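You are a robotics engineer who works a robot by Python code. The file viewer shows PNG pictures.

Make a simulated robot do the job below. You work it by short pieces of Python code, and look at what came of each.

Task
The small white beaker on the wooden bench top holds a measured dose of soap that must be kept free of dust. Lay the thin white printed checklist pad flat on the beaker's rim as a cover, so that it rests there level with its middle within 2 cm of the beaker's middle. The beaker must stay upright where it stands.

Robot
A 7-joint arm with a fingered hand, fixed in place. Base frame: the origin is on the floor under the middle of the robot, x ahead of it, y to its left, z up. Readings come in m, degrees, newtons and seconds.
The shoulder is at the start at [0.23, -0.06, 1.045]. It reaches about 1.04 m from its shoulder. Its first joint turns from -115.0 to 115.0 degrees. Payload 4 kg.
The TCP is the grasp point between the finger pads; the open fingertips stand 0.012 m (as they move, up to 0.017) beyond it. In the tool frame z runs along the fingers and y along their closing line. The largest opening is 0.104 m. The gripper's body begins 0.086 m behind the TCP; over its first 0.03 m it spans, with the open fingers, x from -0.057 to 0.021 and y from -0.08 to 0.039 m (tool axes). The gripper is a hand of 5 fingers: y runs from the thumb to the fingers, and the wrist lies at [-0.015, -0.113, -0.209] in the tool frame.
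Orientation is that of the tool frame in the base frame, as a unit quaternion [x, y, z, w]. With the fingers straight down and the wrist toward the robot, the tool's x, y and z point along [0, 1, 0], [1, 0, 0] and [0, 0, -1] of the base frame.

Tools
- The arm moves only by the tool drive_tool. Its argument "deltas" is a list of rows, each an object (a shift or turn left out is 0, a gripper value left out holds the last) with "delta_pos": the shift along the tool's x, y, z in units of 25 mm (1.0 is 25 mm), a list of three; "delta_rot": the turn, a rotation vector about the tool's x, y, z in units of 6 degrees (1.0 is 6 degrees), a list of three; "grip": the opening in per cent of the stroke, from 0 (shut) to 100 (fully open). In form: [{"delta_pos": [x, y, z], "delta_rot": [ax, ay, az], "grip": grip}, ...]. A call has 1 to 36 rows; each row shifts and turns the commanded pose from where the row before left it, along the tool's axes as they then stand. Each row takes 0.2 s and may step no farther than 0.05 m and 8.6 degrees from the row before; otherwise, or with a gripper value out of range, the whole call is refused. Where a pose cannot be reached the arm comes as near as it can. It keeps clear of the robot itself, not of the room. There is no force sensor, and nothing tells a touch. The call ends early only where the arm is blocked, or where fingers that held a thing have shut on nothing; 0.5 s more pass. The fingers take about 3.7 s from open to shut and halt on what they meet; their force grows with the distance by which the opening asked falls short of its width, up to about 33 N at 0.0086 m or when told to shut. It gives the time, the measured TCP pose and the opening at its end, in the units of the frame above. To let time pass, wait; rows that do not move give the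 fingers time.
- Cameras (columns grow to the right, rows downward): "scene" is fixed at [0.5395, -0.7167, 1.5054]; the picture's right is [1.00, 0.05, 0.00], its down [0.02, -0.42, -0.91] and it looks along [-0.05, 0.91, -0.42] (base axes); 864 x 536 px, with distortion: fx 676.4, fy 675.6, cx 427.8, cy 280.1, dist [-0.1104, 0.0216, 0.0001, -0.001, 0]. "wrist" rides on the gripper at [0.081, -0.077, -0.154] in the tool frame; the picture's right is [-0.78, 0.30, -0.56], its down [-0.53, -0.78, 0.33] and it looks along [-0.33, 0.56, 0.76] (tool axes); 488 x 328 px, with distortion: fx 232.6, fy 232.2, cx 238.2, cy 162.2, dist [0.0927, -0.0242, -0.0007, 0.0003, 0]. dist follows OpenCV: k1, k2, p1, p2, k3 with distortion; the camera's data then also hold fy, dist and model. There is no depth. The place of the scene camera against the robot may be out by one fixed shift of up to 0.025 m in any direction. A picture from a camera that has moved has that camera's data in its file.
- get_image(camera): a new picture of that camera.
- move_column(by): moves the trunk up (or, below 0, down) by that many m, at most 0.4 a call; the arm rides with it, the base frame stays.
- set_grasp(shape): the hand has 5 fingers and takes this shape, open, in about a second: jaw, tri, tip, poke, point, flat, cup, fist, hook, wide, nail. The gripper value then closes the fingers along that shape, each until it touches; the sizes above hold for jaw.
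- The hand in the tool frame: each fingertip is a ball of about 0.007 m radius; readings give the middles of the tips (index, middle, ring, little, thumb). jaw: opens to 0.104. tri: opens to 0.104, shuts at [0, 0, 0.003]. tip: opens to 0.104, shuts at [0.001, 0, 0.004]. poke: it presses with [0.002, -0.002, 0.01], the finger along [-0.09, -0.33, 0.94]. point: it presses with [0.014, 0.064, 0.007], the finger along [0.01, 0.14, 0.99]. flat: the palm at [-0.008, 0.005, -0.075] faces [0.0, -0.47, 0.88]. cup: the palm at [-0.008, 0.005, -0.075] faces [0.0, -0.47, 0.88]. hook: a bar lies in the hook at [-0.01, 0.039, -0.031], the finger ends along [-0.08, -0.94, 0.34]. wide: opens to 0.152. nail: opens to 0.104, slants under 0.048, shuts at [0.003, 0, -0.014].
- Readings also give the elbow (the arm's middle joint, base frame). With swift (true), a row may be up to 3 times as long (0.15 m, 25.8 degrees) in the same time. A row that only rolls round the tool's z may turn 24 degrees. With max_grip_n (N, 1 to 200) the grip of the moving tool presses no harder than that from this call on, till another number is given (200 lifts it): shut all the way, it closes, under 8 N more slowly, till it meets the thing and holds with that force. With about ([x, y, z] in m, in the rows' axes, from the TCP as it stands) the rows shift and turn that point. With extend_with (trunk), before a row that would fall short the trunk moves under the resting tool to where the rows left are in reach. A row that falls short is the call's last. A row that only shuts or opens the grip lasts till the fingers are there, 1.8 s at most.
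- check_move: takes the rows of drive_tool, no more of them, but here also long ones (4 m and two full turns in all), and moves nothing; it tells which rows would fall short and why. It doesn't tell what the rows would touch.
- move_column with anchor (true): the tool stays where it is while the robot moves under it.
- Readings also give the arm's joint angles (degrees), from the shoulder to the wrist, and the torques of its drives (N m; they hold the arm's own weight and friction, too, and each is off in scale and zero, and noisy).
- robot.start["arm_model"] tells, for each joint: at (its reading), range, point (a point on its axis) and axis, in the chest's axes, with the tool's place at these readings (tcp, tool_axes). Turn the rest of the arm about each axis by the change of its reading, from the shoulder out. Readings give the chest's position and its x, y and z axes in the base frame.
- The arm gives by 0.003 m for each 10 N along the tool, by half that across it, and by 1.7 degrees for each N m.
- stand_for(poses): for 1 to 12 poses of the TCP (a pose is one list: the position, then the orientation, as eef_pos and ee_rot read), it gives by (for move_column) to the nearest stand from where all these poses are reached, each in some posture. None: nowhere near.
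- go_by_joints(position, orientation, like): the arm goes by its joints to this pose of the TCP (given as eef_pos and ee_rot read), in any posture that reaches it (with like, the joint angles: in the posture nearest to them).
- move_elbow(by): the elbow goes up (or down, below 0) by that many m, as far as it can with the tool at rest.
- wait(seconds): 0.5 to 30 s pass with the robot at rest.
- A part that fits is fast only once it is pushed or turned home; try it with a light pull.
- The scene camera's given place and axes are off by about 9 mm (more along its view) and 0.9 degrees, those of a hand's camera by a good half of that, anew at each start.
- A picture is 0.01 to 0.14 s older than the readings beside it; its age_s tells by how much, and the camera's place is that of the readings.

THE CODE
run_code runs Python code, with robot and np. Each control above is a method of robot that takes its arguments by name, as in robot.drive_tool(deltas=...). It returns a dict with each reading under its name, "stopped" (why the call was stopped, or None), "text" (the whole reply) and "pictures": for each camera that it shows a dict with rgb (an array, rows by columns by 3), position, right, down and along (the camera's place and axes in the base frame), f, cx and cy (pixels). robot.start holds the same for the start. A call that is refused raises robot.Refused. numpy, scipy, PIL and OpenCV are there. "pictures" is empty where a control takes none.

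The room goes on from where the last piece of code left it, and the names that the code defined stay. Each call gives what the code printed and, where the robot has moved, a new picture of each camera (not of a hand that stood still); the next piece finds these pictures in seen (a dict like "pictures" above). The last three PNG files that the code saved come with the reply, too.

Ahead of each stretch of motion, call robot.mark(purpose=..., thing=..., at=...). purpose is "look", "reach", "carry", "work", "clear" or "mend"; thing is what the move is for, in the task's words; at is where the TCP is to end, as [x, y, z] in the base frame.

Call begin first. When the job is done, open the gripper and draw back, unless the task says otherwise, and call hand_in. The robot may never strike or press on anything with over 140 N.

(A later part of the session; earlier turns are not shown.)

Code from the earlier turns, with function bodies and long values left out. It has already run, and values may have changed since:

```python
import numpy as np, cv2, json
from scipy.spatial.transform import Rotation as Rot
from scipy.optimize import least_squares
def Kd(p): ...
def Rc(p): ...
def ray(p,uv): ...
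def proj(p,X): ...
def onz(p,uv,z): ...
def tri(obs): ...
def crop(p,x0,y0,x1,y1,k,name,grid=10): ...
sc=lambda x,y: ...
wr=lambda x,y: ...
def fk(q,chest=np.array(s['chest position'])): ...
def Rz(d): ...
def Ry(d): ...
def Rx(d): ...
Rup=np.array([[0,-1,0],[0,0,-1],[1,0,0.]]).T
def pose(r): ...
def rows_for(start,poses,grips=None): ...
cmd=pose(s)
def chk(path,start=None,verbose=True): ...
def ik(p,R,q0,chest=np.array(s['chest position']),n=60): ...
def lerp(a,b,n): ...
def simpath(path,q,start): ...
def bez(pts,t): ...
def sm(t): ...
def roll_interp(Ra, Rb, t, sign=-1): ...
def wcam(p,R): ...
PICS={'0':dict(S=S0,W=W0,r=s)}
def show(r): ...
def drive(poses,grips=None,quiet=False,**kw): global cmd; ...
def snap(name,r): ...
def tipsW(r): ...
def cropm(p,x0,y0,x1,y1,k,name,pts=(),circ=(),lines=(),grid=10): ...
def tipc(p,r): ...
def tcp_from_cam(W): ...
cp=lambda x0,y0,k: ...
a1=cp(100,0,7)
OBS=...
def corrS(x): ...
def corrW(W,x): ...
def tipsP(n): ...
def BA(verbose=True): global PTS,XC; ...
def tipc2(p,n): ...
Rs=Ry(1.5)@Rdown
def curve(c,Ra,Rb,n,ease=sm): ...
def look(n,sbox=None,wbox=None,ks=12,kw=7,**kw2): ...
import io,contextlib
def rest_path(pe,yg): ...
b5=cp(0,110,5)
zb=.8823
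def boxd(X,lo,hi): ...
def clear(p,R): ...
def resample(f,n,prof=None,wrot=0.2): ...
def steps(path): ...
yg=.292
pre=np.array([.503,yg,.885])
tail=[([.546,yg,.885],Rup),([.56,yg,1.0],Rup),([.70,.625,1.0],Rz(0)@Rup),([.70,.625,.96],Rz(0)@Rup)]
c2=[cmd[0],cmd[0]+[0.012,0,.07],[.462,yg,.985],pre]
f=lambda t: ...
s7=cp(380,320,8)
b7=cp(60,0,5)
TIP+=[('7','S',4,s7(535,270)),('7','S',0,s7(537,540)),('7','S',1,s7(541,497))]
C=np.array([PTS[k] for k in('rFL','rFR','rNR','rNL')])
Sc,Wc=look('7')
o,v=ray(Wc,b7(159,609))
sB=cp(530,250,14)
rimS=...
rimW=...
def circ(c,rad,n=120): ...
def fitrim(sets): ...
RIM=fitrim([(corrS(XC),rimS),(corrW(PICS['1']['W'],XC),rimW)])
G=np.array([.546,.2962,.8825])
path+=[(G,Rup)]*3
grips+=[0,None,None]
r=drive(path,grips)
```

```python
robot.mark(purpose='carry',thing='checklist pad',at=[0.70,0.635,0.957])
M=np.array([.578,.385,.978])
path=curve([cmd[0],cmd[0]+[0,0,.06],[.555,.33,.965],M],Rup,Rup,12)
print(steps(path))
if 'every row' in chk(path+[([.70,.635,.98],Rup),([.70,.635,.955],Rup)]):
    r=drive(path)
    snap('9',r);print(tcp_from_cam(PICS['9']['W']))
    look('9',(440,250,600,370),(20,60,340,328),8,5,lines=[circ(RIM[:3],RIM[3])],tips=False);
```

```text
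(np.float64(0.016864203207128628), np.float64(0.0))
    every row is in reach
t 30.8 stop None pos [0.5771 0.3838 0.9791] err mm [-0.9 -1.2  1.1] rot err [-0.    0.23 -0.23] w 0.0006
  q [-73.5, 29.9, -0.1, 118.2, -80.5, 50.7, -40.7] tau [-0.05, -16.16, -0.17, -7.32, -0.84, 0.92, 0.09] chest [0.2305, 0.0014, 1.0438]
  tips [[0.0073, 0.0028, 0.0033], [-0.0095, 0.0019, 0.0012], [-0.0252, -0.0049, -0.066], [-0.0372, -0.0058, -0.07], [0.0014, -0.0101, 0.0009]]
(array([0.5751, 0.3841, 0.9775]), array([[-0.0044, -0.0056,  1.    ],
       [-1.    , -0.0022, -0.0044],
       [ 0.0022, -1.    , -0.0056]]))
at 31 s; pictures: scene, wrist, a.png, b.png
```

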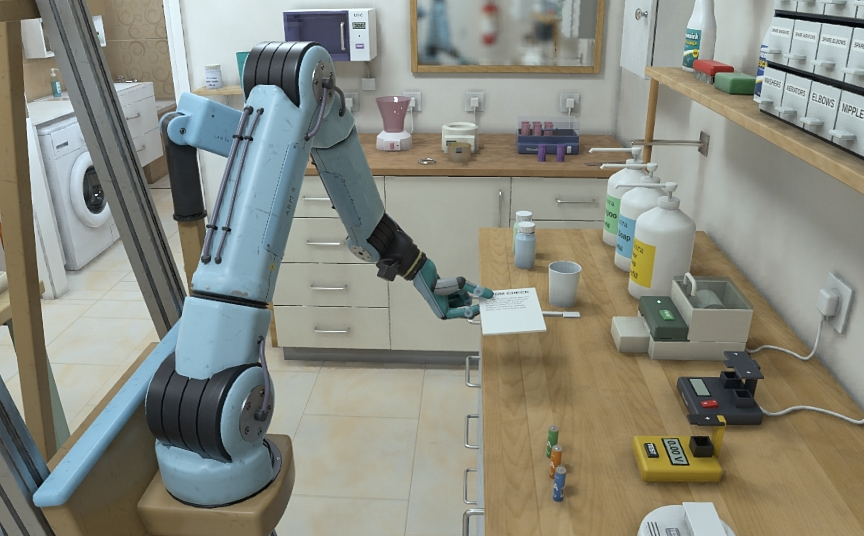

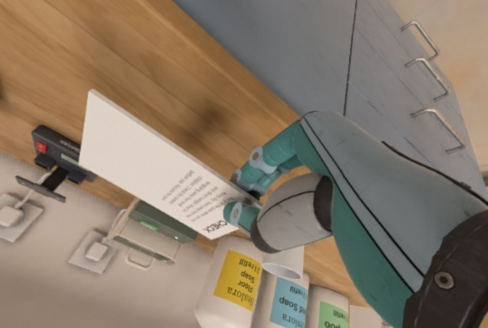

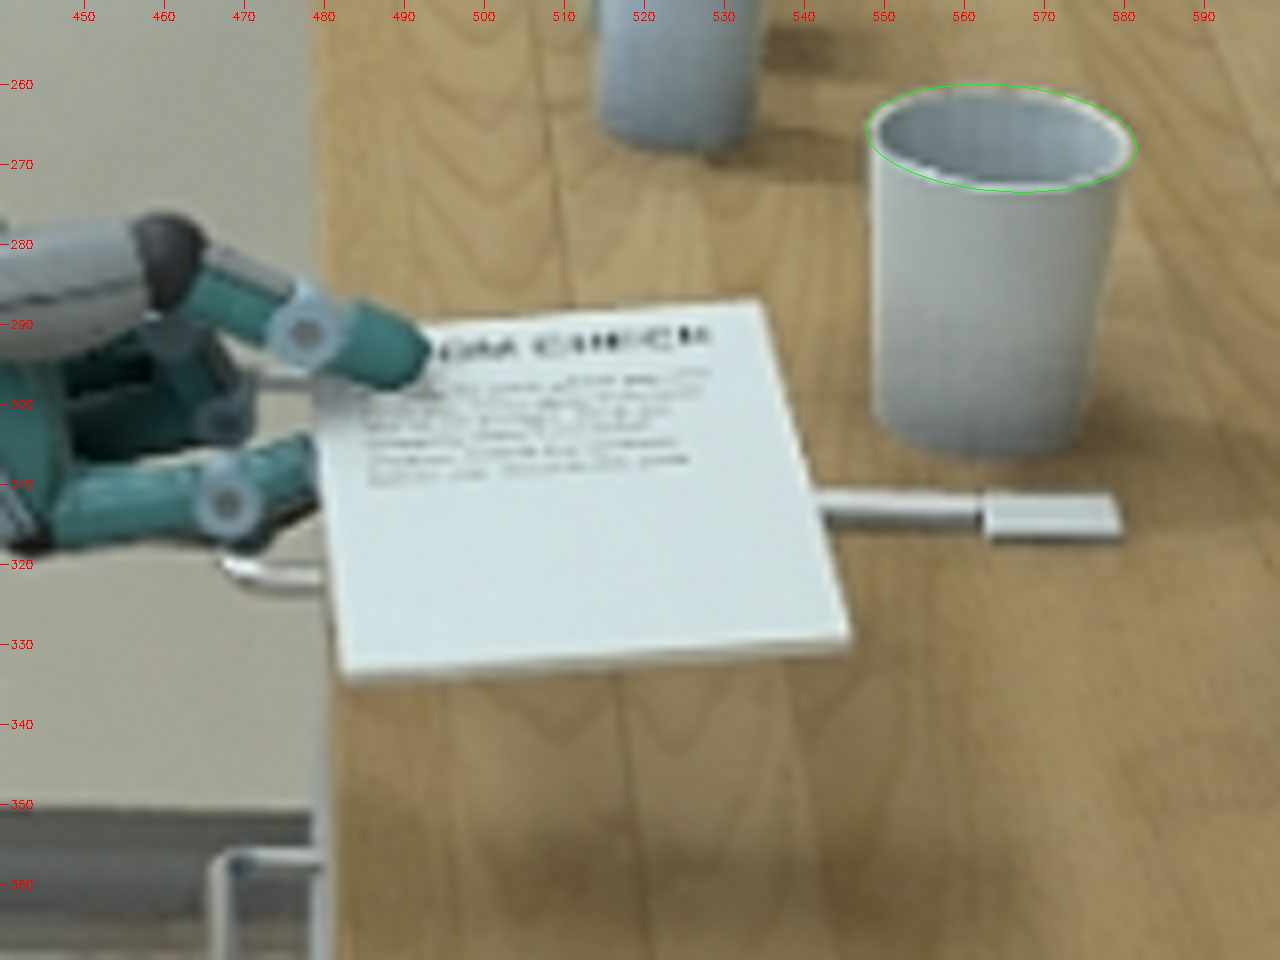

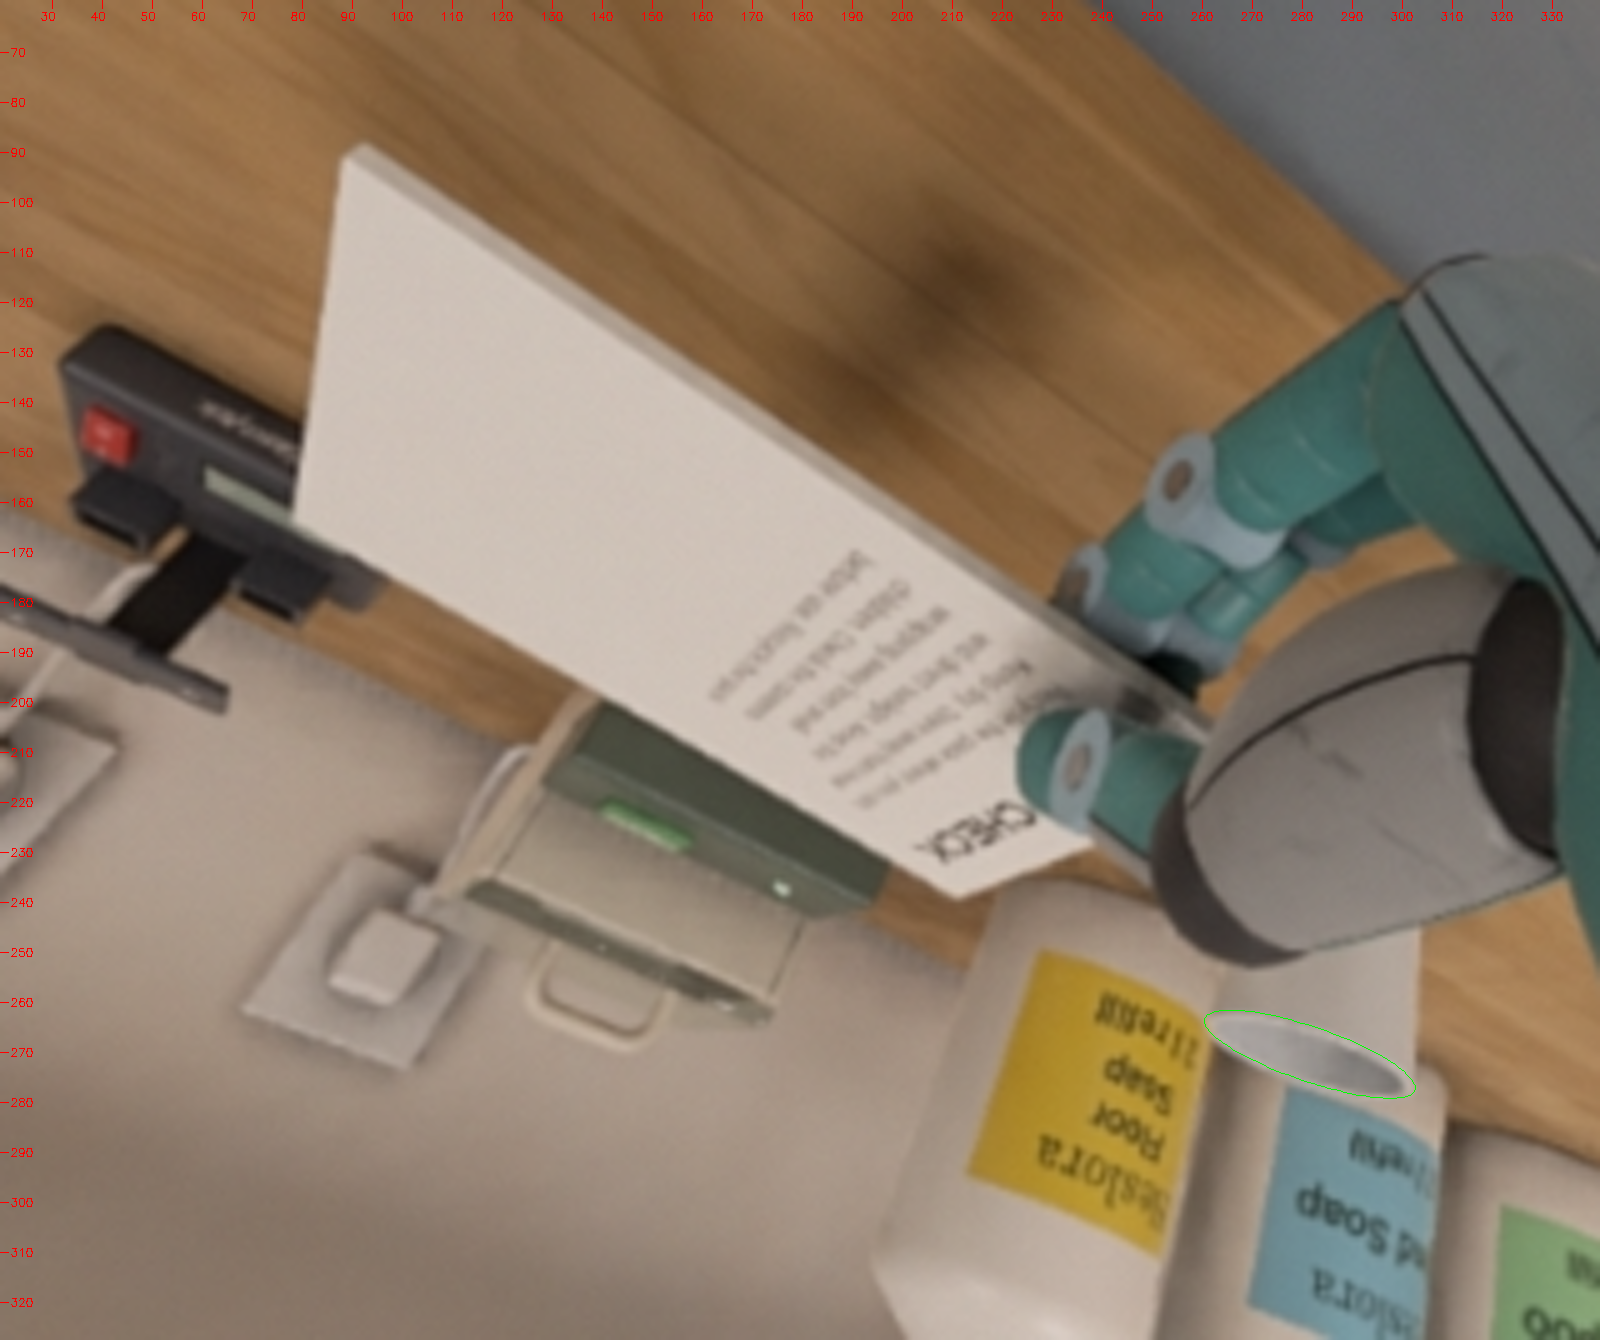

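```python
s9=cp(440,250,8);b9=cp(20,60,5)
OBS['led'].append(('9',b9(782,888)))
OBS['uFR']=[('S',s9(760,299)),('9',b9(956,899))]
OBS['uNR']=[('S',s9(853,636)),('9',b9(291,521))]
OBS['uNL']=[('S',s9(342,671)),('9',b9(342,160))]
with contextlib.redirect_stdout(io.StringIO()): BA()
print(XC[:3],np.degrees(XC[3:6]),XC[6:9],np.degrees(XC[9:]));print({k:PTS[k] for k in('uFR','uNR','uNL','rFL','rNR')})
PL={'FL':[-.0525,.074,0],'FR':[.0525,.074,0],'NR':[.0525,-.074,0],'NL':[-.0525,-.074,0]}
def fitpad(obs,x0):
    def res(x):
        R=Rot.from_rotvec(x[3:]).as_matrix()
        return np.concatenate([proj(c,x[:3]+R@PL[k])[0]-u for c,k,u in obs])
    sol=least_squares(res,np.r_[x0,0,0,0],x_scale=.01);print('pad',sol.x[:3],np.degrees(sol.x[3:]),'res',sol.fun.round(1))
    return sol.x[:3],Rot.from_rotvec(sol.x[3:]).as_matrix()
Sc,Wc=look('9')
pc,pR=fitpad([(Sc if c=='S' else Wc,k,u) for k in('FR','NR','NL') for c,u in OBS['u'+k]],[.615,.335,.985])
pt,Rt=tcp_from_cam(PICS['9']['W'])
padT=(Rt.T@(pc-pt),Rt.T@pR);print('in tool',padT)
cropm(Wc,250,245,315,295,16,'a.png',grid=10)
# neighbours
print('blue bottle',onz(Sc,s9(676,128),.8785),'jug',onz(Sc,(628,291),.8785))
```

```text
[ 0.004  -0.0011  0.0183] [-0.1134  0.6679  0.4888] [ 0.0011 -0.0043 -0.0001] [ 0.3001 -0.7776 -0.7758]
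{'uFR': array([0.6631, 0.4124, 0.9903]), 'uNR': array([0.6707, 0.2645, 0.9838]), 'uNL': array([0.5656, 0.2594, 0.9762]), 'rFL': array([0.5289, 0.318 , 0.8819]), 'rNR': array([0.638 , 0.1748, 0.8829])}
pad [0.6143 0.3357 0.9833] [ 2.664  -4.1881  2.9196] res [-0.2  0.3 -0.1  0.1 -0.2  0.2 -0.1  0.1  0.   0.4  0.   0.2]
in tool (array([ 0.0481, -0.0059,  0.0394]), array([[-0.0534, -0.9973,  0.0508],
       [-0.0799, -0.0465, -0.9957],
       [ 0.9954, -0.0572, -0.0772]]))
blue bottle [0.6729 0.7698 0.8785] jug [0.8936 0.6372 0.8785]
at 31 s; pictures: a.png
```

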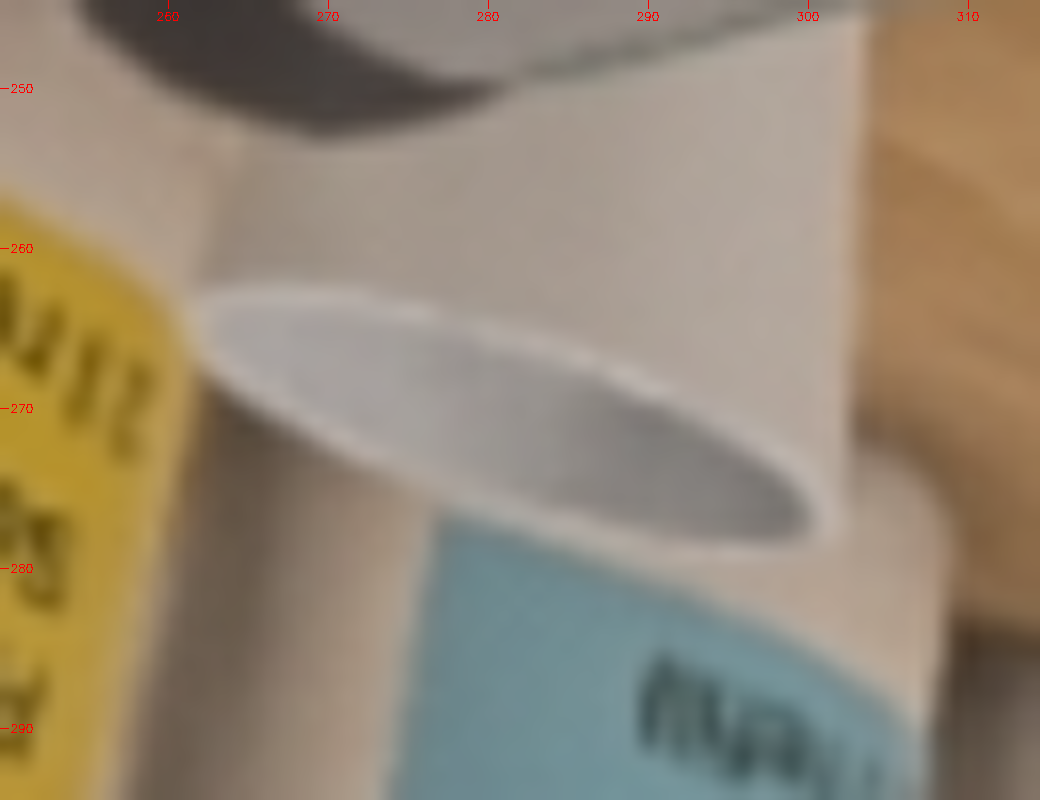

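```python
w9=cp(250,245,16)
rimW9=[w9(*u) for u in [(183,320),(215,292),(290,284),(400,296),(520,325),(640,370),(740,420),(815,478),(840,525),(800,560),(720,564),(600,545),(470,512),(350,467),(250,405),(200,360)]]
RIM=fitrim([(corrS(XC),rimS),(corrW(PICS['1']['W'],XC),rimW),(corrW(PICS['9']['W'],XC),rimW9)])
fitrim([(corrS(XC),rimS),(corrW(PICS['9']['W'],XC),rimW9)]);fitrim([(corrW(PICS['1']['W'],XC),rimW),(corrW(PICS['9']['W'],XC),rimW9)])
def tool_for(pc,pR,padT):
    R=pR@padT[1].T;return np.array(pc)-R@padT[0],R
goal=np.array([RIM[0]-.001,RIM[1]+.001,RIM[2]+.004])
pT,RT=tool_for(goal,Rz(3),padT)
# allow for the arm's small standing offset
off=cmd[0]-pt;Roff=cmd[1]@Rt.T
print('place',pT,'off',off)
tp=pT+np.array(r['fingertips'])@RT.T;print('tips from beaker axis',np.linalg.norm(tp[:,:2]-RIM[:2],axis=1))
RTc=Roff@RT;pTc=pT+off*0.6
H=pTc+[-.002,.001,.010]
c3=[cmd[0],[.61,.52,.99],[.645,.645,.99],H]
path=curve(c3,cmd[1],RTc,16)
for p_,R_ in path:
    tp=p_+np.array(r['fingertips'])@R_.T;cs=np.array([p_+R_@(padT[0]+padT[1]@v) for v in PL.values()])
    print(p_,np.linalg.norm(tp[:,:2]-RIM[:2],axis=1).min().round(3),(cs[:,2].min()-.004-RIM[2]).round(3))
print(steps(path))
if 'every row' in chk(path) and np.linalg.norm(RIM[:3]-[.742,.588,.956])<.006:
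    robot.mark(purpose='carry',thing='checklist pad',at=pT.round(4).tolist())
    r=drive(path)
    snap('10',r);print(tcp_from_cam(PICS['10']['W']))
    look('10',(480,215,620,320),(20,60,340,328),10,5,lines=[circ(RIM[:3],RIM[3])],tips=False);
```

```text
rim [0.7416 0.5884 0.9567 0.035 ] rms 0.4545180627088253
rim [0.7417 0.5882 0.9567 0.035 ] rms 0.4278366897852662
rim [0.7407 0.5882 0.9572 0.035 ] rms 0.48192723812037996
place [0.7009 0.6374 0.9554] off [0.0029 0.0009 0.0005]
tips from beaker axis [0.056  0.0705 0.1297 0.1401 0.0619]
[0.5791 0.3895 0.9784] 0.249 0.016
[0.5821 0.4023 0.9795] 0.237 0.017
[0.5869 0.422  0.981 ] 0.219 0.019
[0.5933 0.4471 0.9827] 0.198 0.021
[0.601  0.4758 0.9843] 0.173 0.023
[0.6098 0.5063 0.9854] 0.149 0.025
[0.6197 0.5366 0.9859] 0.128 0.026
[0.6305 0.5649 0.9855] 0.111 0.026
[0.6418 0.5894 0.9841] 0.097 0.026
[0.6535 0.6092 0.9819] 0.086 0.024
[0.6651 0.6235 0.9788] 0.078 0.022
[0.676  0.6326 0.9754] 0.072 0.019
[0.6858 0.6374 0.9718] 0.067 0.016
[0.6936 0.639  0.9687] 0.062 0.013
[0.6988 0.6391 0.9665] 0.059 0.011
[0.7007 0.6389 0.9657] 0.057 0.01
(np.float64(0.03188855928712678), np.float64(0.46292477545312205))
    every row is in reach
t 35.1 stop None pos [0.6989 0.6388 0.9662] err mm [-1.8 -0.1  0.5] rot err [-0.08  0.02 -0.07] w 0.0001
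  q [-66.7, 64.9, 7.5, 45.9, -60.5, 65.5, -87.2] tau [0.49, -27.75, 0.23, -10.35, -1.25, -0.26, 0.12] chest [0.2311, 0.0001, 1.0448]
  tips [[0.0073, 0.0028, 0.0033], [-0.009, 0.0019, 0.0031], [-0.0252, -0.0049, -0.066], [-0.0372, -0.0058, -0.07], [0.0005, -0.0097, 0.0004]]
(array([0.6991, 0.6395, 0.9658]), array([[ 0.002 , -0.0701,  0.9975],
       [-0.9987, -0.0501, -0.0015],
       [ 0.0501, -0.9963, -0.0701]]))
at 35 s; pictures: scene, wrist, a.png, b.png
```

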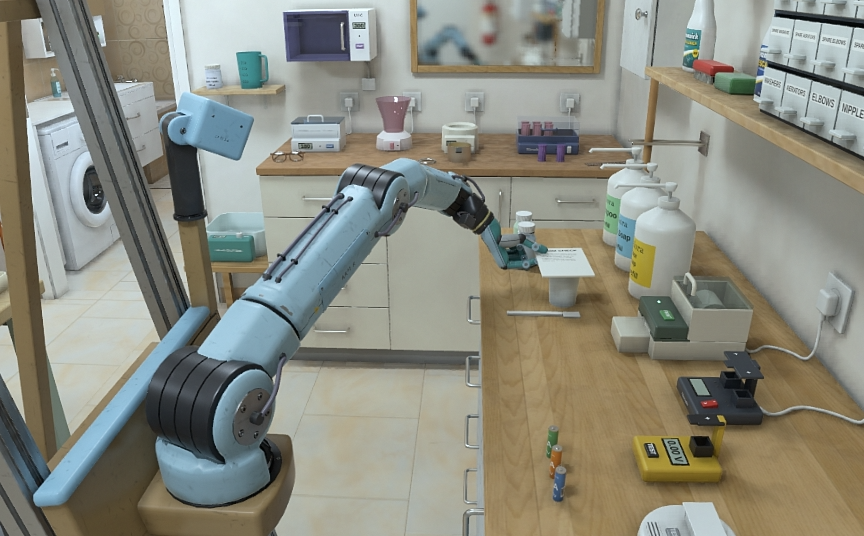

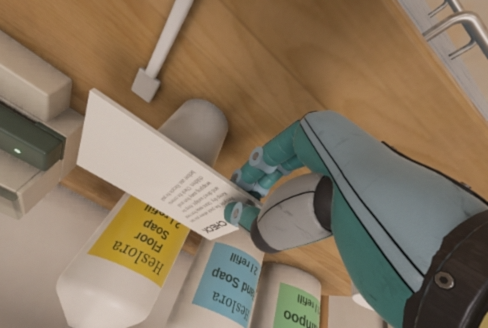

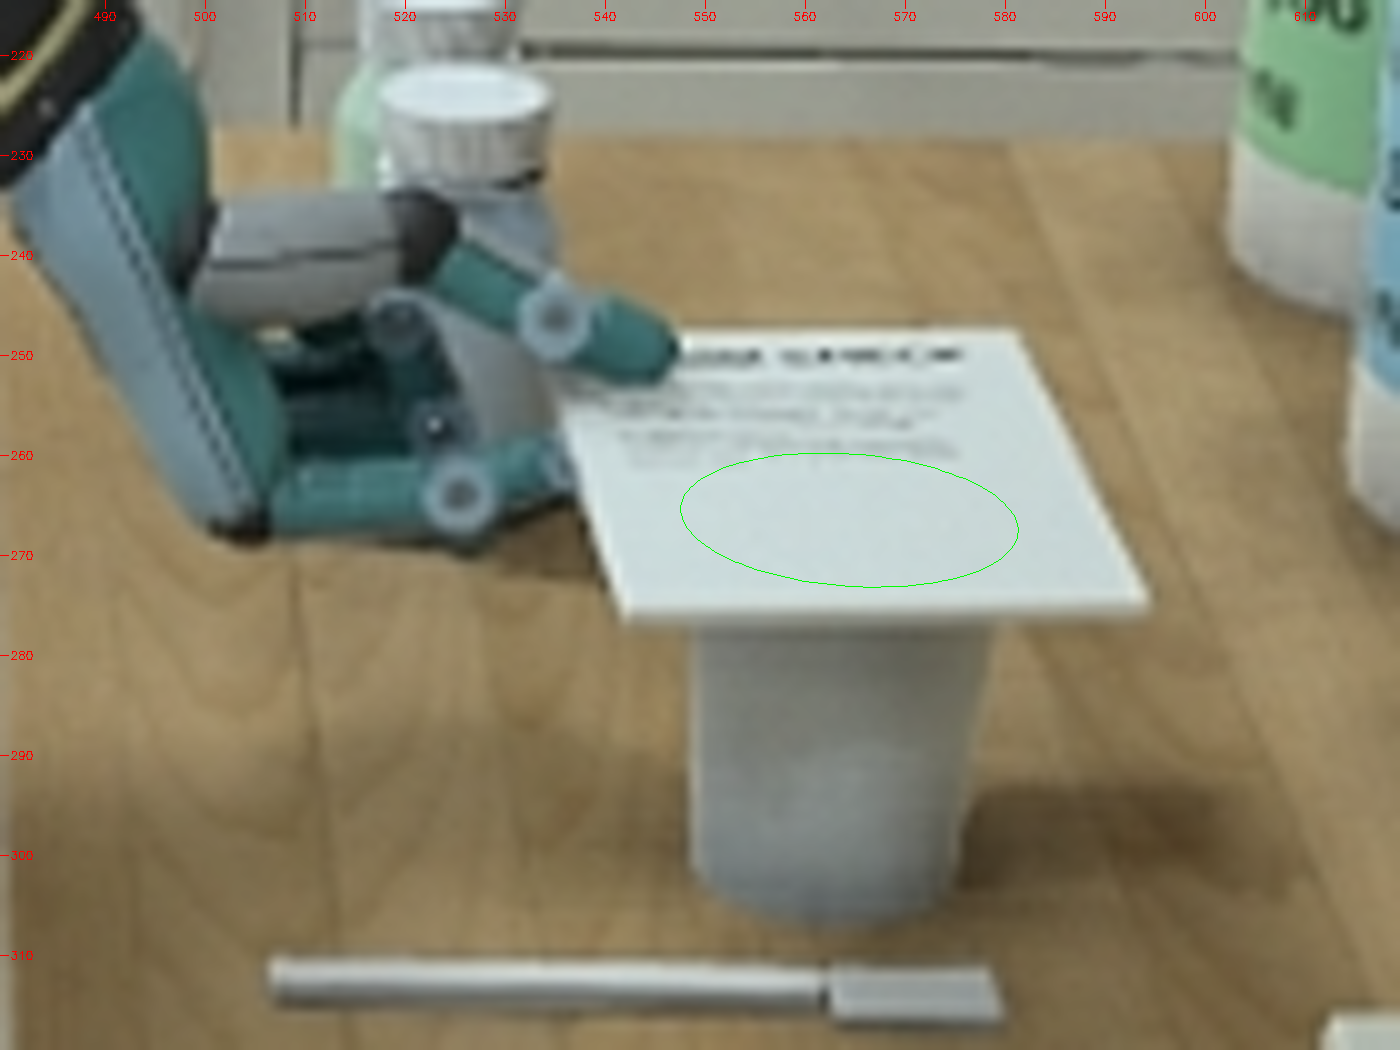

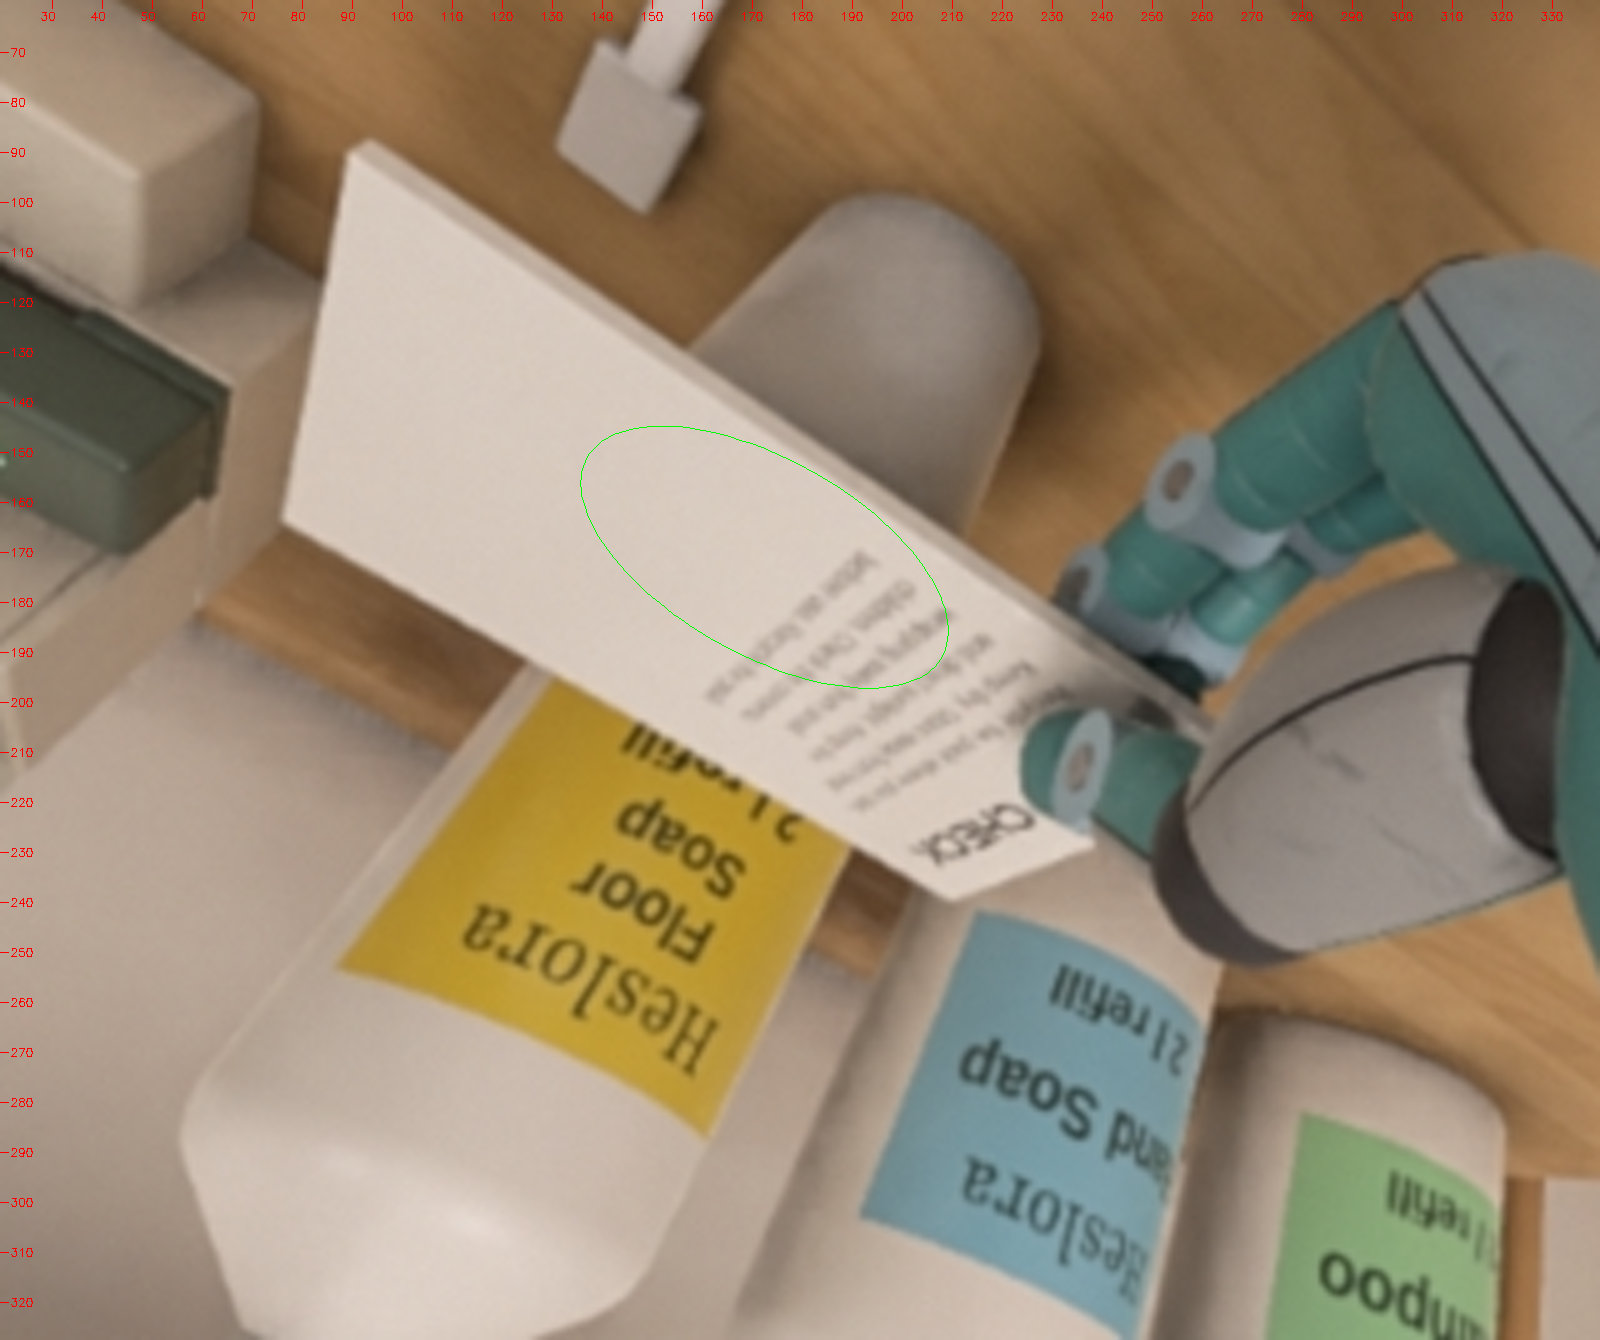

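```python
s10=cp(480,215,10)
Sc,Wc=look('10')
obs=[(Sc,'FR',s10(1015,328)),(Sc,'NR',s10(1152,600)),(Sc,'NL',s10(622,606)),(Wc,'NL',b9(349,156)),(Wc,'NR',b9(280,521)),(Wc,'FR',b9(950,902))]
pc,pR=fitpad(obs,[.74,.59,.97])
fitpad(obs[3:]+obs[3:],[.74,.59,.97])
baseW=[b9(*u) for u in [(830,207),(860,195),(895,193),(940,203),(985,232),(1020,275),(1040,320)]]
baseS=[sB(*u) for u in [(268,720),(300,765),(370,795),(460,805),(550,795),(615,765)]]
def fitc(sets,x0):
    def res(x):
        out=[]
        for cam,pts in sets:
            U=proj(cam,circ(x[:3],x[3],720)).astype(np.float32)
            out+=[cv2.pointPolygonTest(U.reshape(-1,1,2),(float(u[0]),float(u[1])),True) for u in pts]
        return np.array(out)
    sol=least_squares(res,x0,diff_step=1e-3,x_scale=.01);print('circle',sol.x,'rms',np.sqrt(np.mean(sol.fun**2)));return sol.x
BASE=fitc([(Sc,baseS),(Wc,baseW)],[.742,.588,.878,.028])
print('spat',[ (proj(Wc,PTS[k])[0]-b9(*u)).round(1) for k,u in [('sp1',(643,214)),('sp2',(553,146)),('sp3',(701,110)),('sp4',(598,40))]])
print('pad - rim',pc-RIM[:3])
```

```text
pad [0.7381 0.5914 0.9714] [-0.3024 -1.0322  2.2656] res [ 0.5 -1.5  0.4 -1.4  0.9 -1.1  0.1 -0.4  0.2 -0.6  0.2 -0.7]
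pad [0.7383 0.5915 0.9718] [-0.1865 -1.2504  2.3789] res [ 0. -0. -0.  0. -0.  0.  0. -0. -0.  0. -0.  0.]
circle [0.743  0.5854 0.8772 0.0269] rms 0.6654163435801403
spat [array([ 3.1, -1.6]), array([ 3.9, -2.1]), array([2.5, 0.1]), array([ 4.9, -2.1])]
pad - rim [-0.0035  0.003   0.0147]
at 35 s; pictures: none, as the robot has not moved
```

```python
def shiftcam(W,d):
    M=Rot.from_rotvec(d[3:6]).as_matrix()@Rc(W);return dict(W,position=W['position']+d[:3],right=M[:,0],down=M[:,1],along=M[:,2])
def cdist(cam,c,rad,pts):
    U=proj(cam,circ(c,rad,1440));out=[]
    for u in pts:
        i=np.argmin(np.linalg.norm(U[:-1]-u,axis=1));t=U[i+1]-U[i];t/=np.linalg.norm(t);d=np.array(u)-U[i];out.append(t[0]*d[1]-t[1]*d[0])
    return np.array(out)
def joint(n,stat,baseW,padS_,padW_):
    Sc,Wc=look(n);W9=corrW(PICS['9']['W'],XC);W1=corrW(PICS['1']['W'],XC)
    def res(x):
        W=shiftcam(Wc,x[:6]);R=Rot.from_rotvec(x[9:12]).as_matrix()
        out=[x[:3]/.002,x[3:6]/.004]
        out+=[(proj(W,PTS[k])[0]-u)/1.5 for k,u in stat]
        out+=[(proj(Sc,x[6:9]+R@PL[k])[0]-u)/.5 for k,u in padS_]+[(proj(W,x[6:9]+R@PL[k])[0]-u)/.5 for k,u in padW_]
        out+=[cdist(W,[x[12],x[13],x[15]],x[16],baseW)/1.,cdist(Sc,[x[12],x[13],x[15]],x[16],baseS)/1.]
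        out+=[cdist(c,x[12:15],x[17],pts)/sg for c,pts,sg in[(Sc,rimS,.7),(W9,rimW9,2),(W1,rimW,2)]]
        return np.concatenate(out)
    sol=least_squares(res,np.r_[np.zeros(6),pc,0,0,0,RIM[:3],.878,.027,.035],x_scale=.01);x=sol.x
    print('cam',x[:3],np.degrees(x[3:6]),'cost',sol.cost);print('pad',x[6:9],np.degrees(x[9:12]),'beaker',x[12:]);print('pad top - rim (mm)',((x[6:9]-x[12:15])*1e3).round(1));return x
x=joint('10',[(k,b9(*u)) for k,u in [('sp1',(643,214)),('sp2',(553,146)),('sp3',(701,110)),('sp4',(598,40)),('t1',(140,176))]],baseW,[(k,u) for c,k,u in obs[:3]],[(k,u) for c,k,u in obs[3:]])
```

```text
cam [-0.0007  0.0013 -0.0028] [ 0.0272  0.1799 -0.0557] cost 6.526503545169734
pad [0.7373 0.5926 0.9684] [-0.2374 -0.9744  2.2295] beaker [0.7415 0.587  0.9567 0.8757 0.0277 0.0349]
pad top - rim (mm) [-4.3  5.6 11.6]
at 35 s; pictures: none, as the robot has not moved
```

```python
dR=Ry(1.0)@Rx(.2)
pnew=pc+[.003,-.004,-.0088]+dR@(cmd[0]-pc)
robot.mark(purpose='carry',thing='checklist pad',at=pnew.round(4).tolist())
mid=np.array([pnew[0],pnew[1],cmd[0][2]-.003])
r=drive(curve([cmd[0],mid,pnew],cmd[1],dR@cmd[1],6))
snap('11',r);print(tcp_from_cam(PICS['11']['W']))
look('11',(480,215,620,320),(20,60,340,328),10,5,lines=[circ(RIM[:3],RIM[3])],tips=False);
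```

```text
t 36.6 stop None pos [0.7027 0.6343 0.9573] err mm [-0.9 -0.6 -0.4] rot err [-0.28 -0.06 -0.09] w 0.0
  q [-66.1, 64.6, 7.8, 47.3, -60.0, 64.6, -87.0] tau [0.14, -26.65, 0.63, -9.99, -0.92, -0.11, 0.12] chest [0.2311, 0.0001, 1.0448]
  tips [[0.0073, 0.0028, 0.0033], [-0.009, 0.0019, 0.0031], [-0.0252, -0.0049, -0.066], [-0.0372, -0.0058, -0.07], [0.0005, -0.0097, 0.0004]]
(array([0.7009, 0.6343, 0.9562]), array([[ 0.0026, -0.0921,  0.9957],
       [-0.9986, -0.0522, -0.0022],
       [ 0.0522, -0.9944, -0.0921]]))
at 37 s; pictures: scene, wrist, a.png, b.png
```

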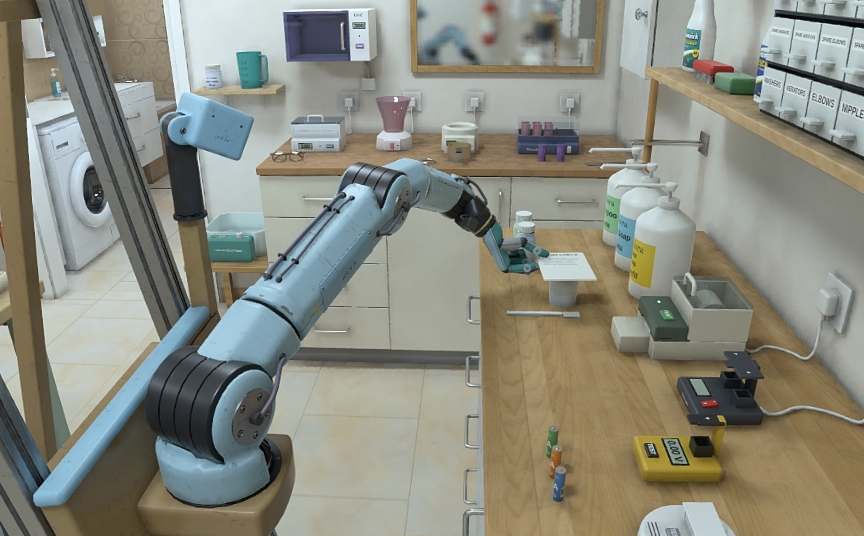

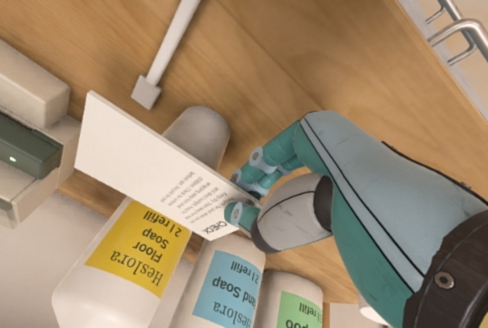

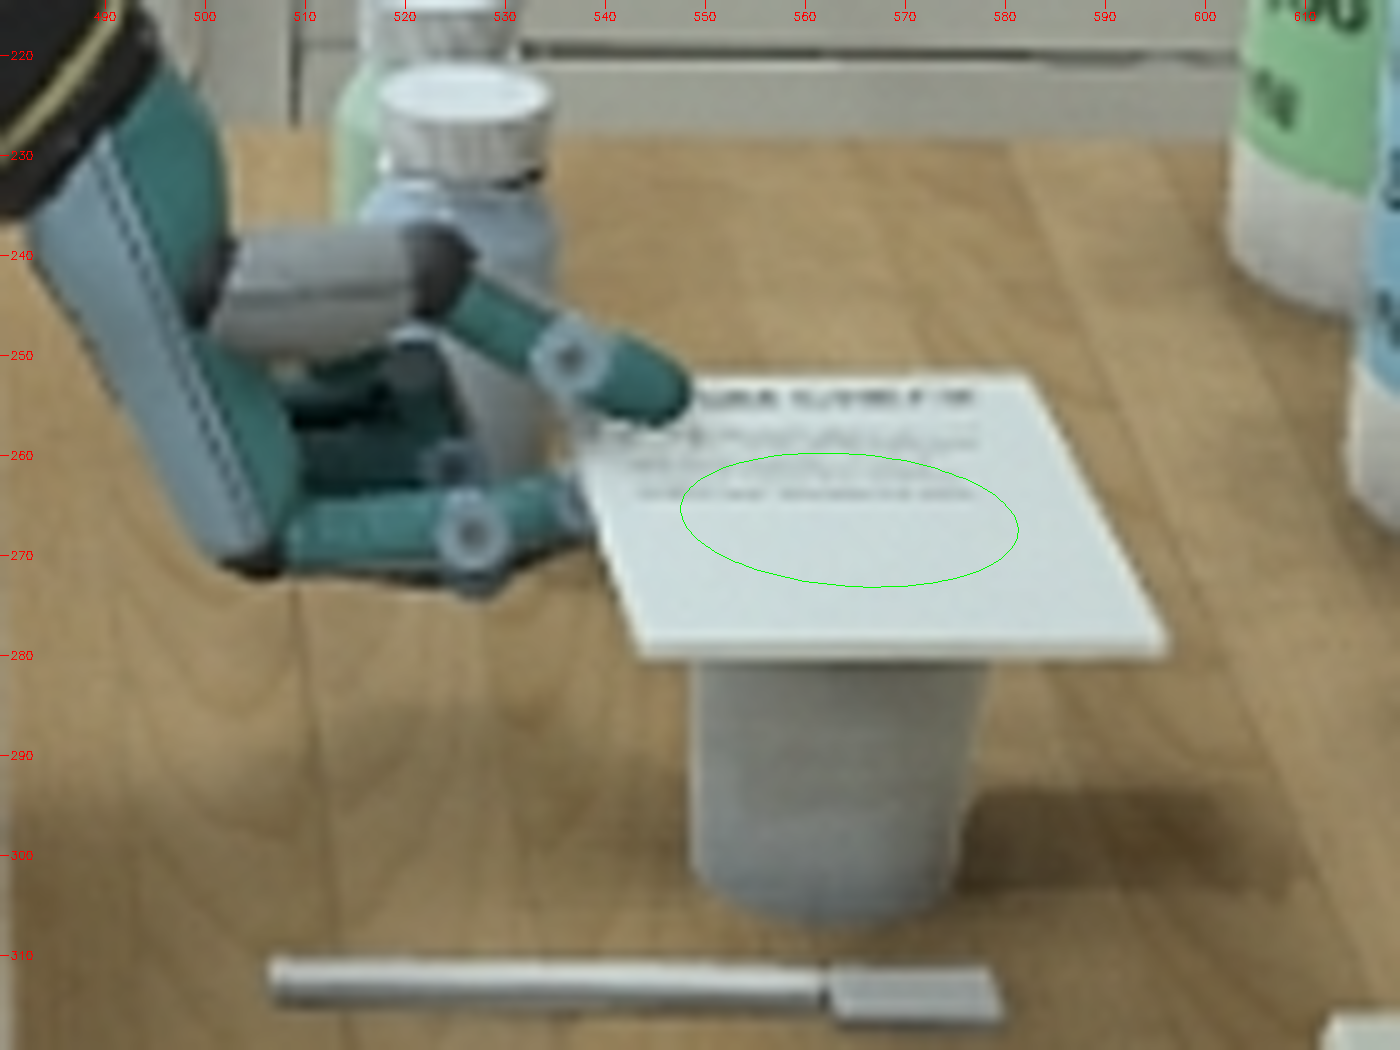

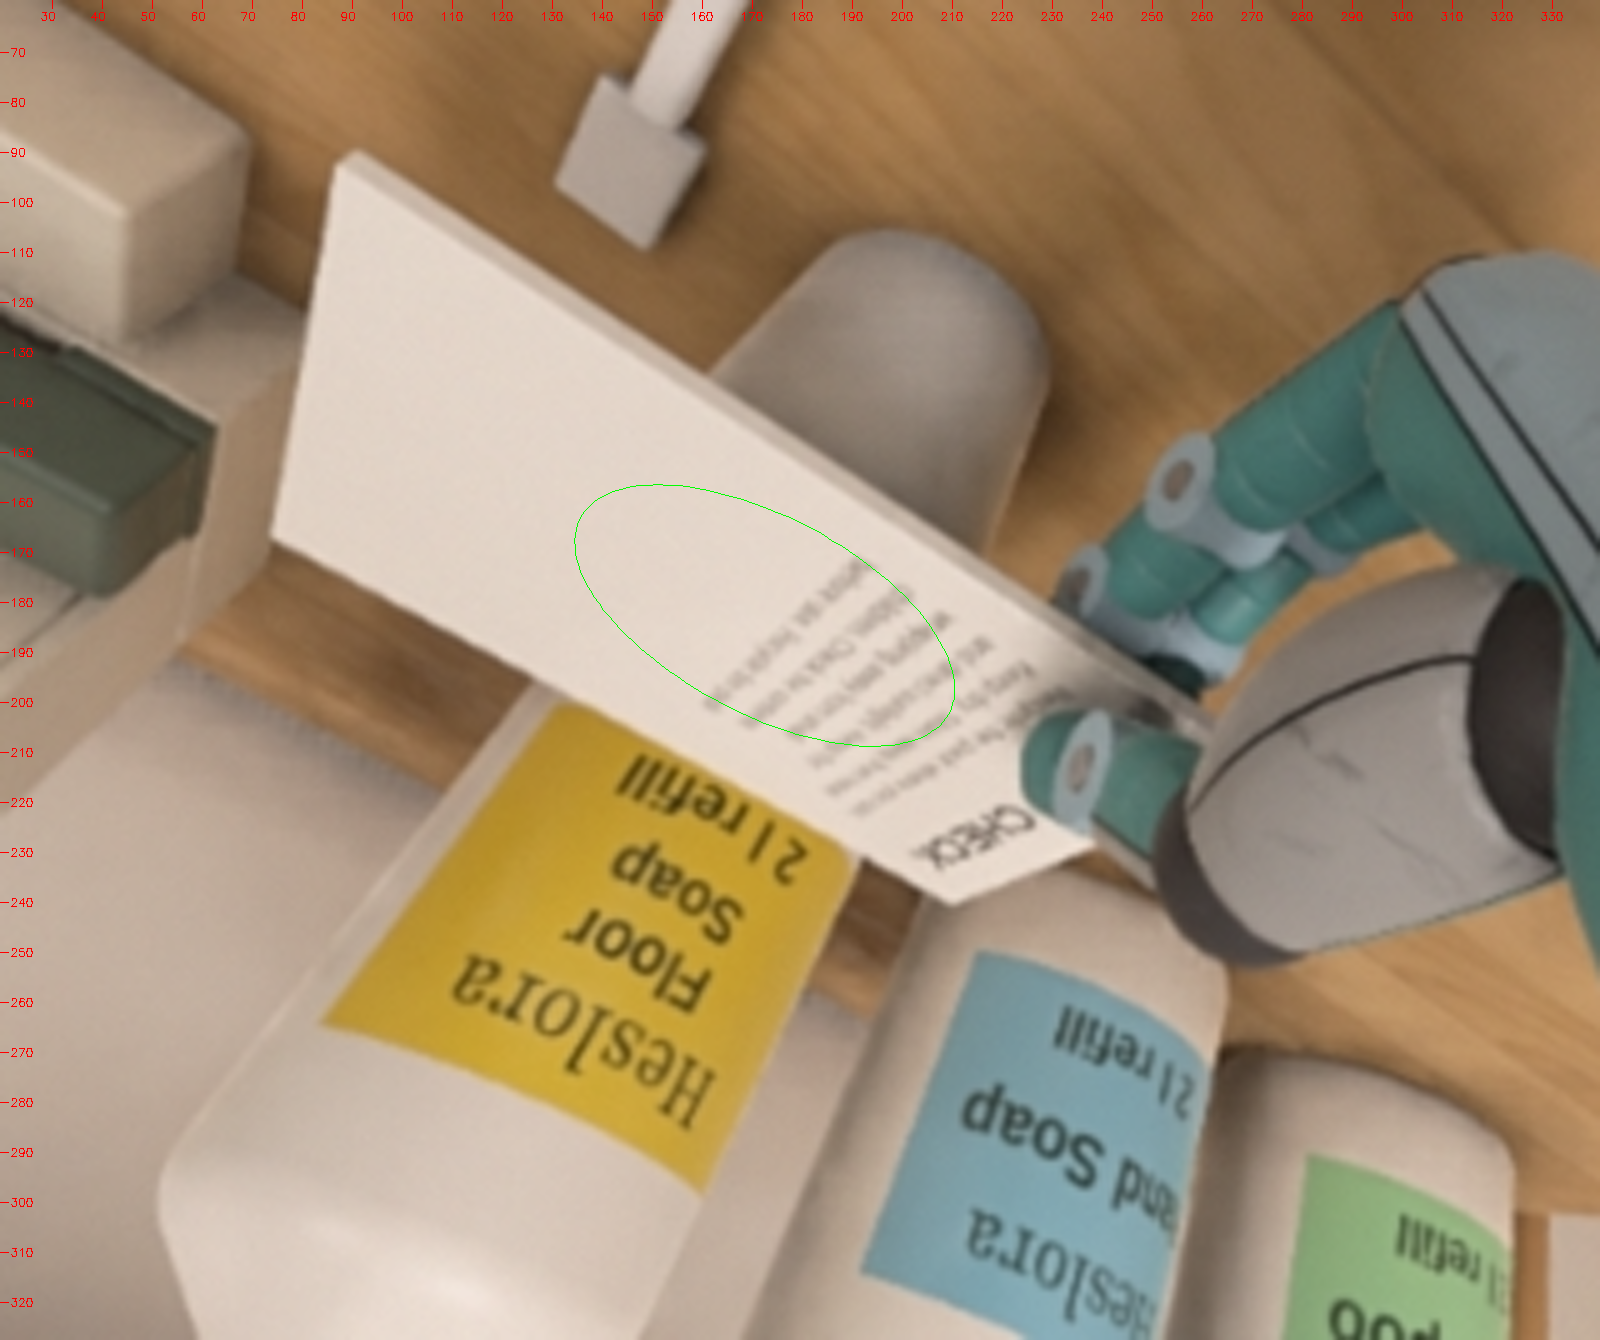

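```python
robot.mark(purpose='clear',thing='checklist pad',at=[0.58,0.635,0.99])
r=drive([cmd],[30])
snap('12',r)
look('12',(480,215,620,320),(20,60,340,328),10,5,lines=[circ(RIM[:3],RIM[3])],tips=False);
```

```text
t 38.4 stop None pos [0.7025 0.6342 0.9569] err mm [-1.1 -0.7 -0.8] rot err [-0.39  0.05 -0.09] w 0.0315
  q [-66.1, 64.6, 7.8, 47.3, -60.0, 64.7, -87.0] tau [0.38, -27.31, 0.53, -10.44, -1.15, -0.21, 0.14] chest [0.2311, 0.0001, 1.0448]
  tips [[0.0087, 0.0225, 0.004], [-0.0089, 0.0218, 0.0037], [-0.0259, -0.0071, -0.0562], [-0.0359, -0.0075, -0.0621], [0.0002, -0.0241, 0.0027]]
at 38 s; pictures: scene, wrist, a.png, b.png
```

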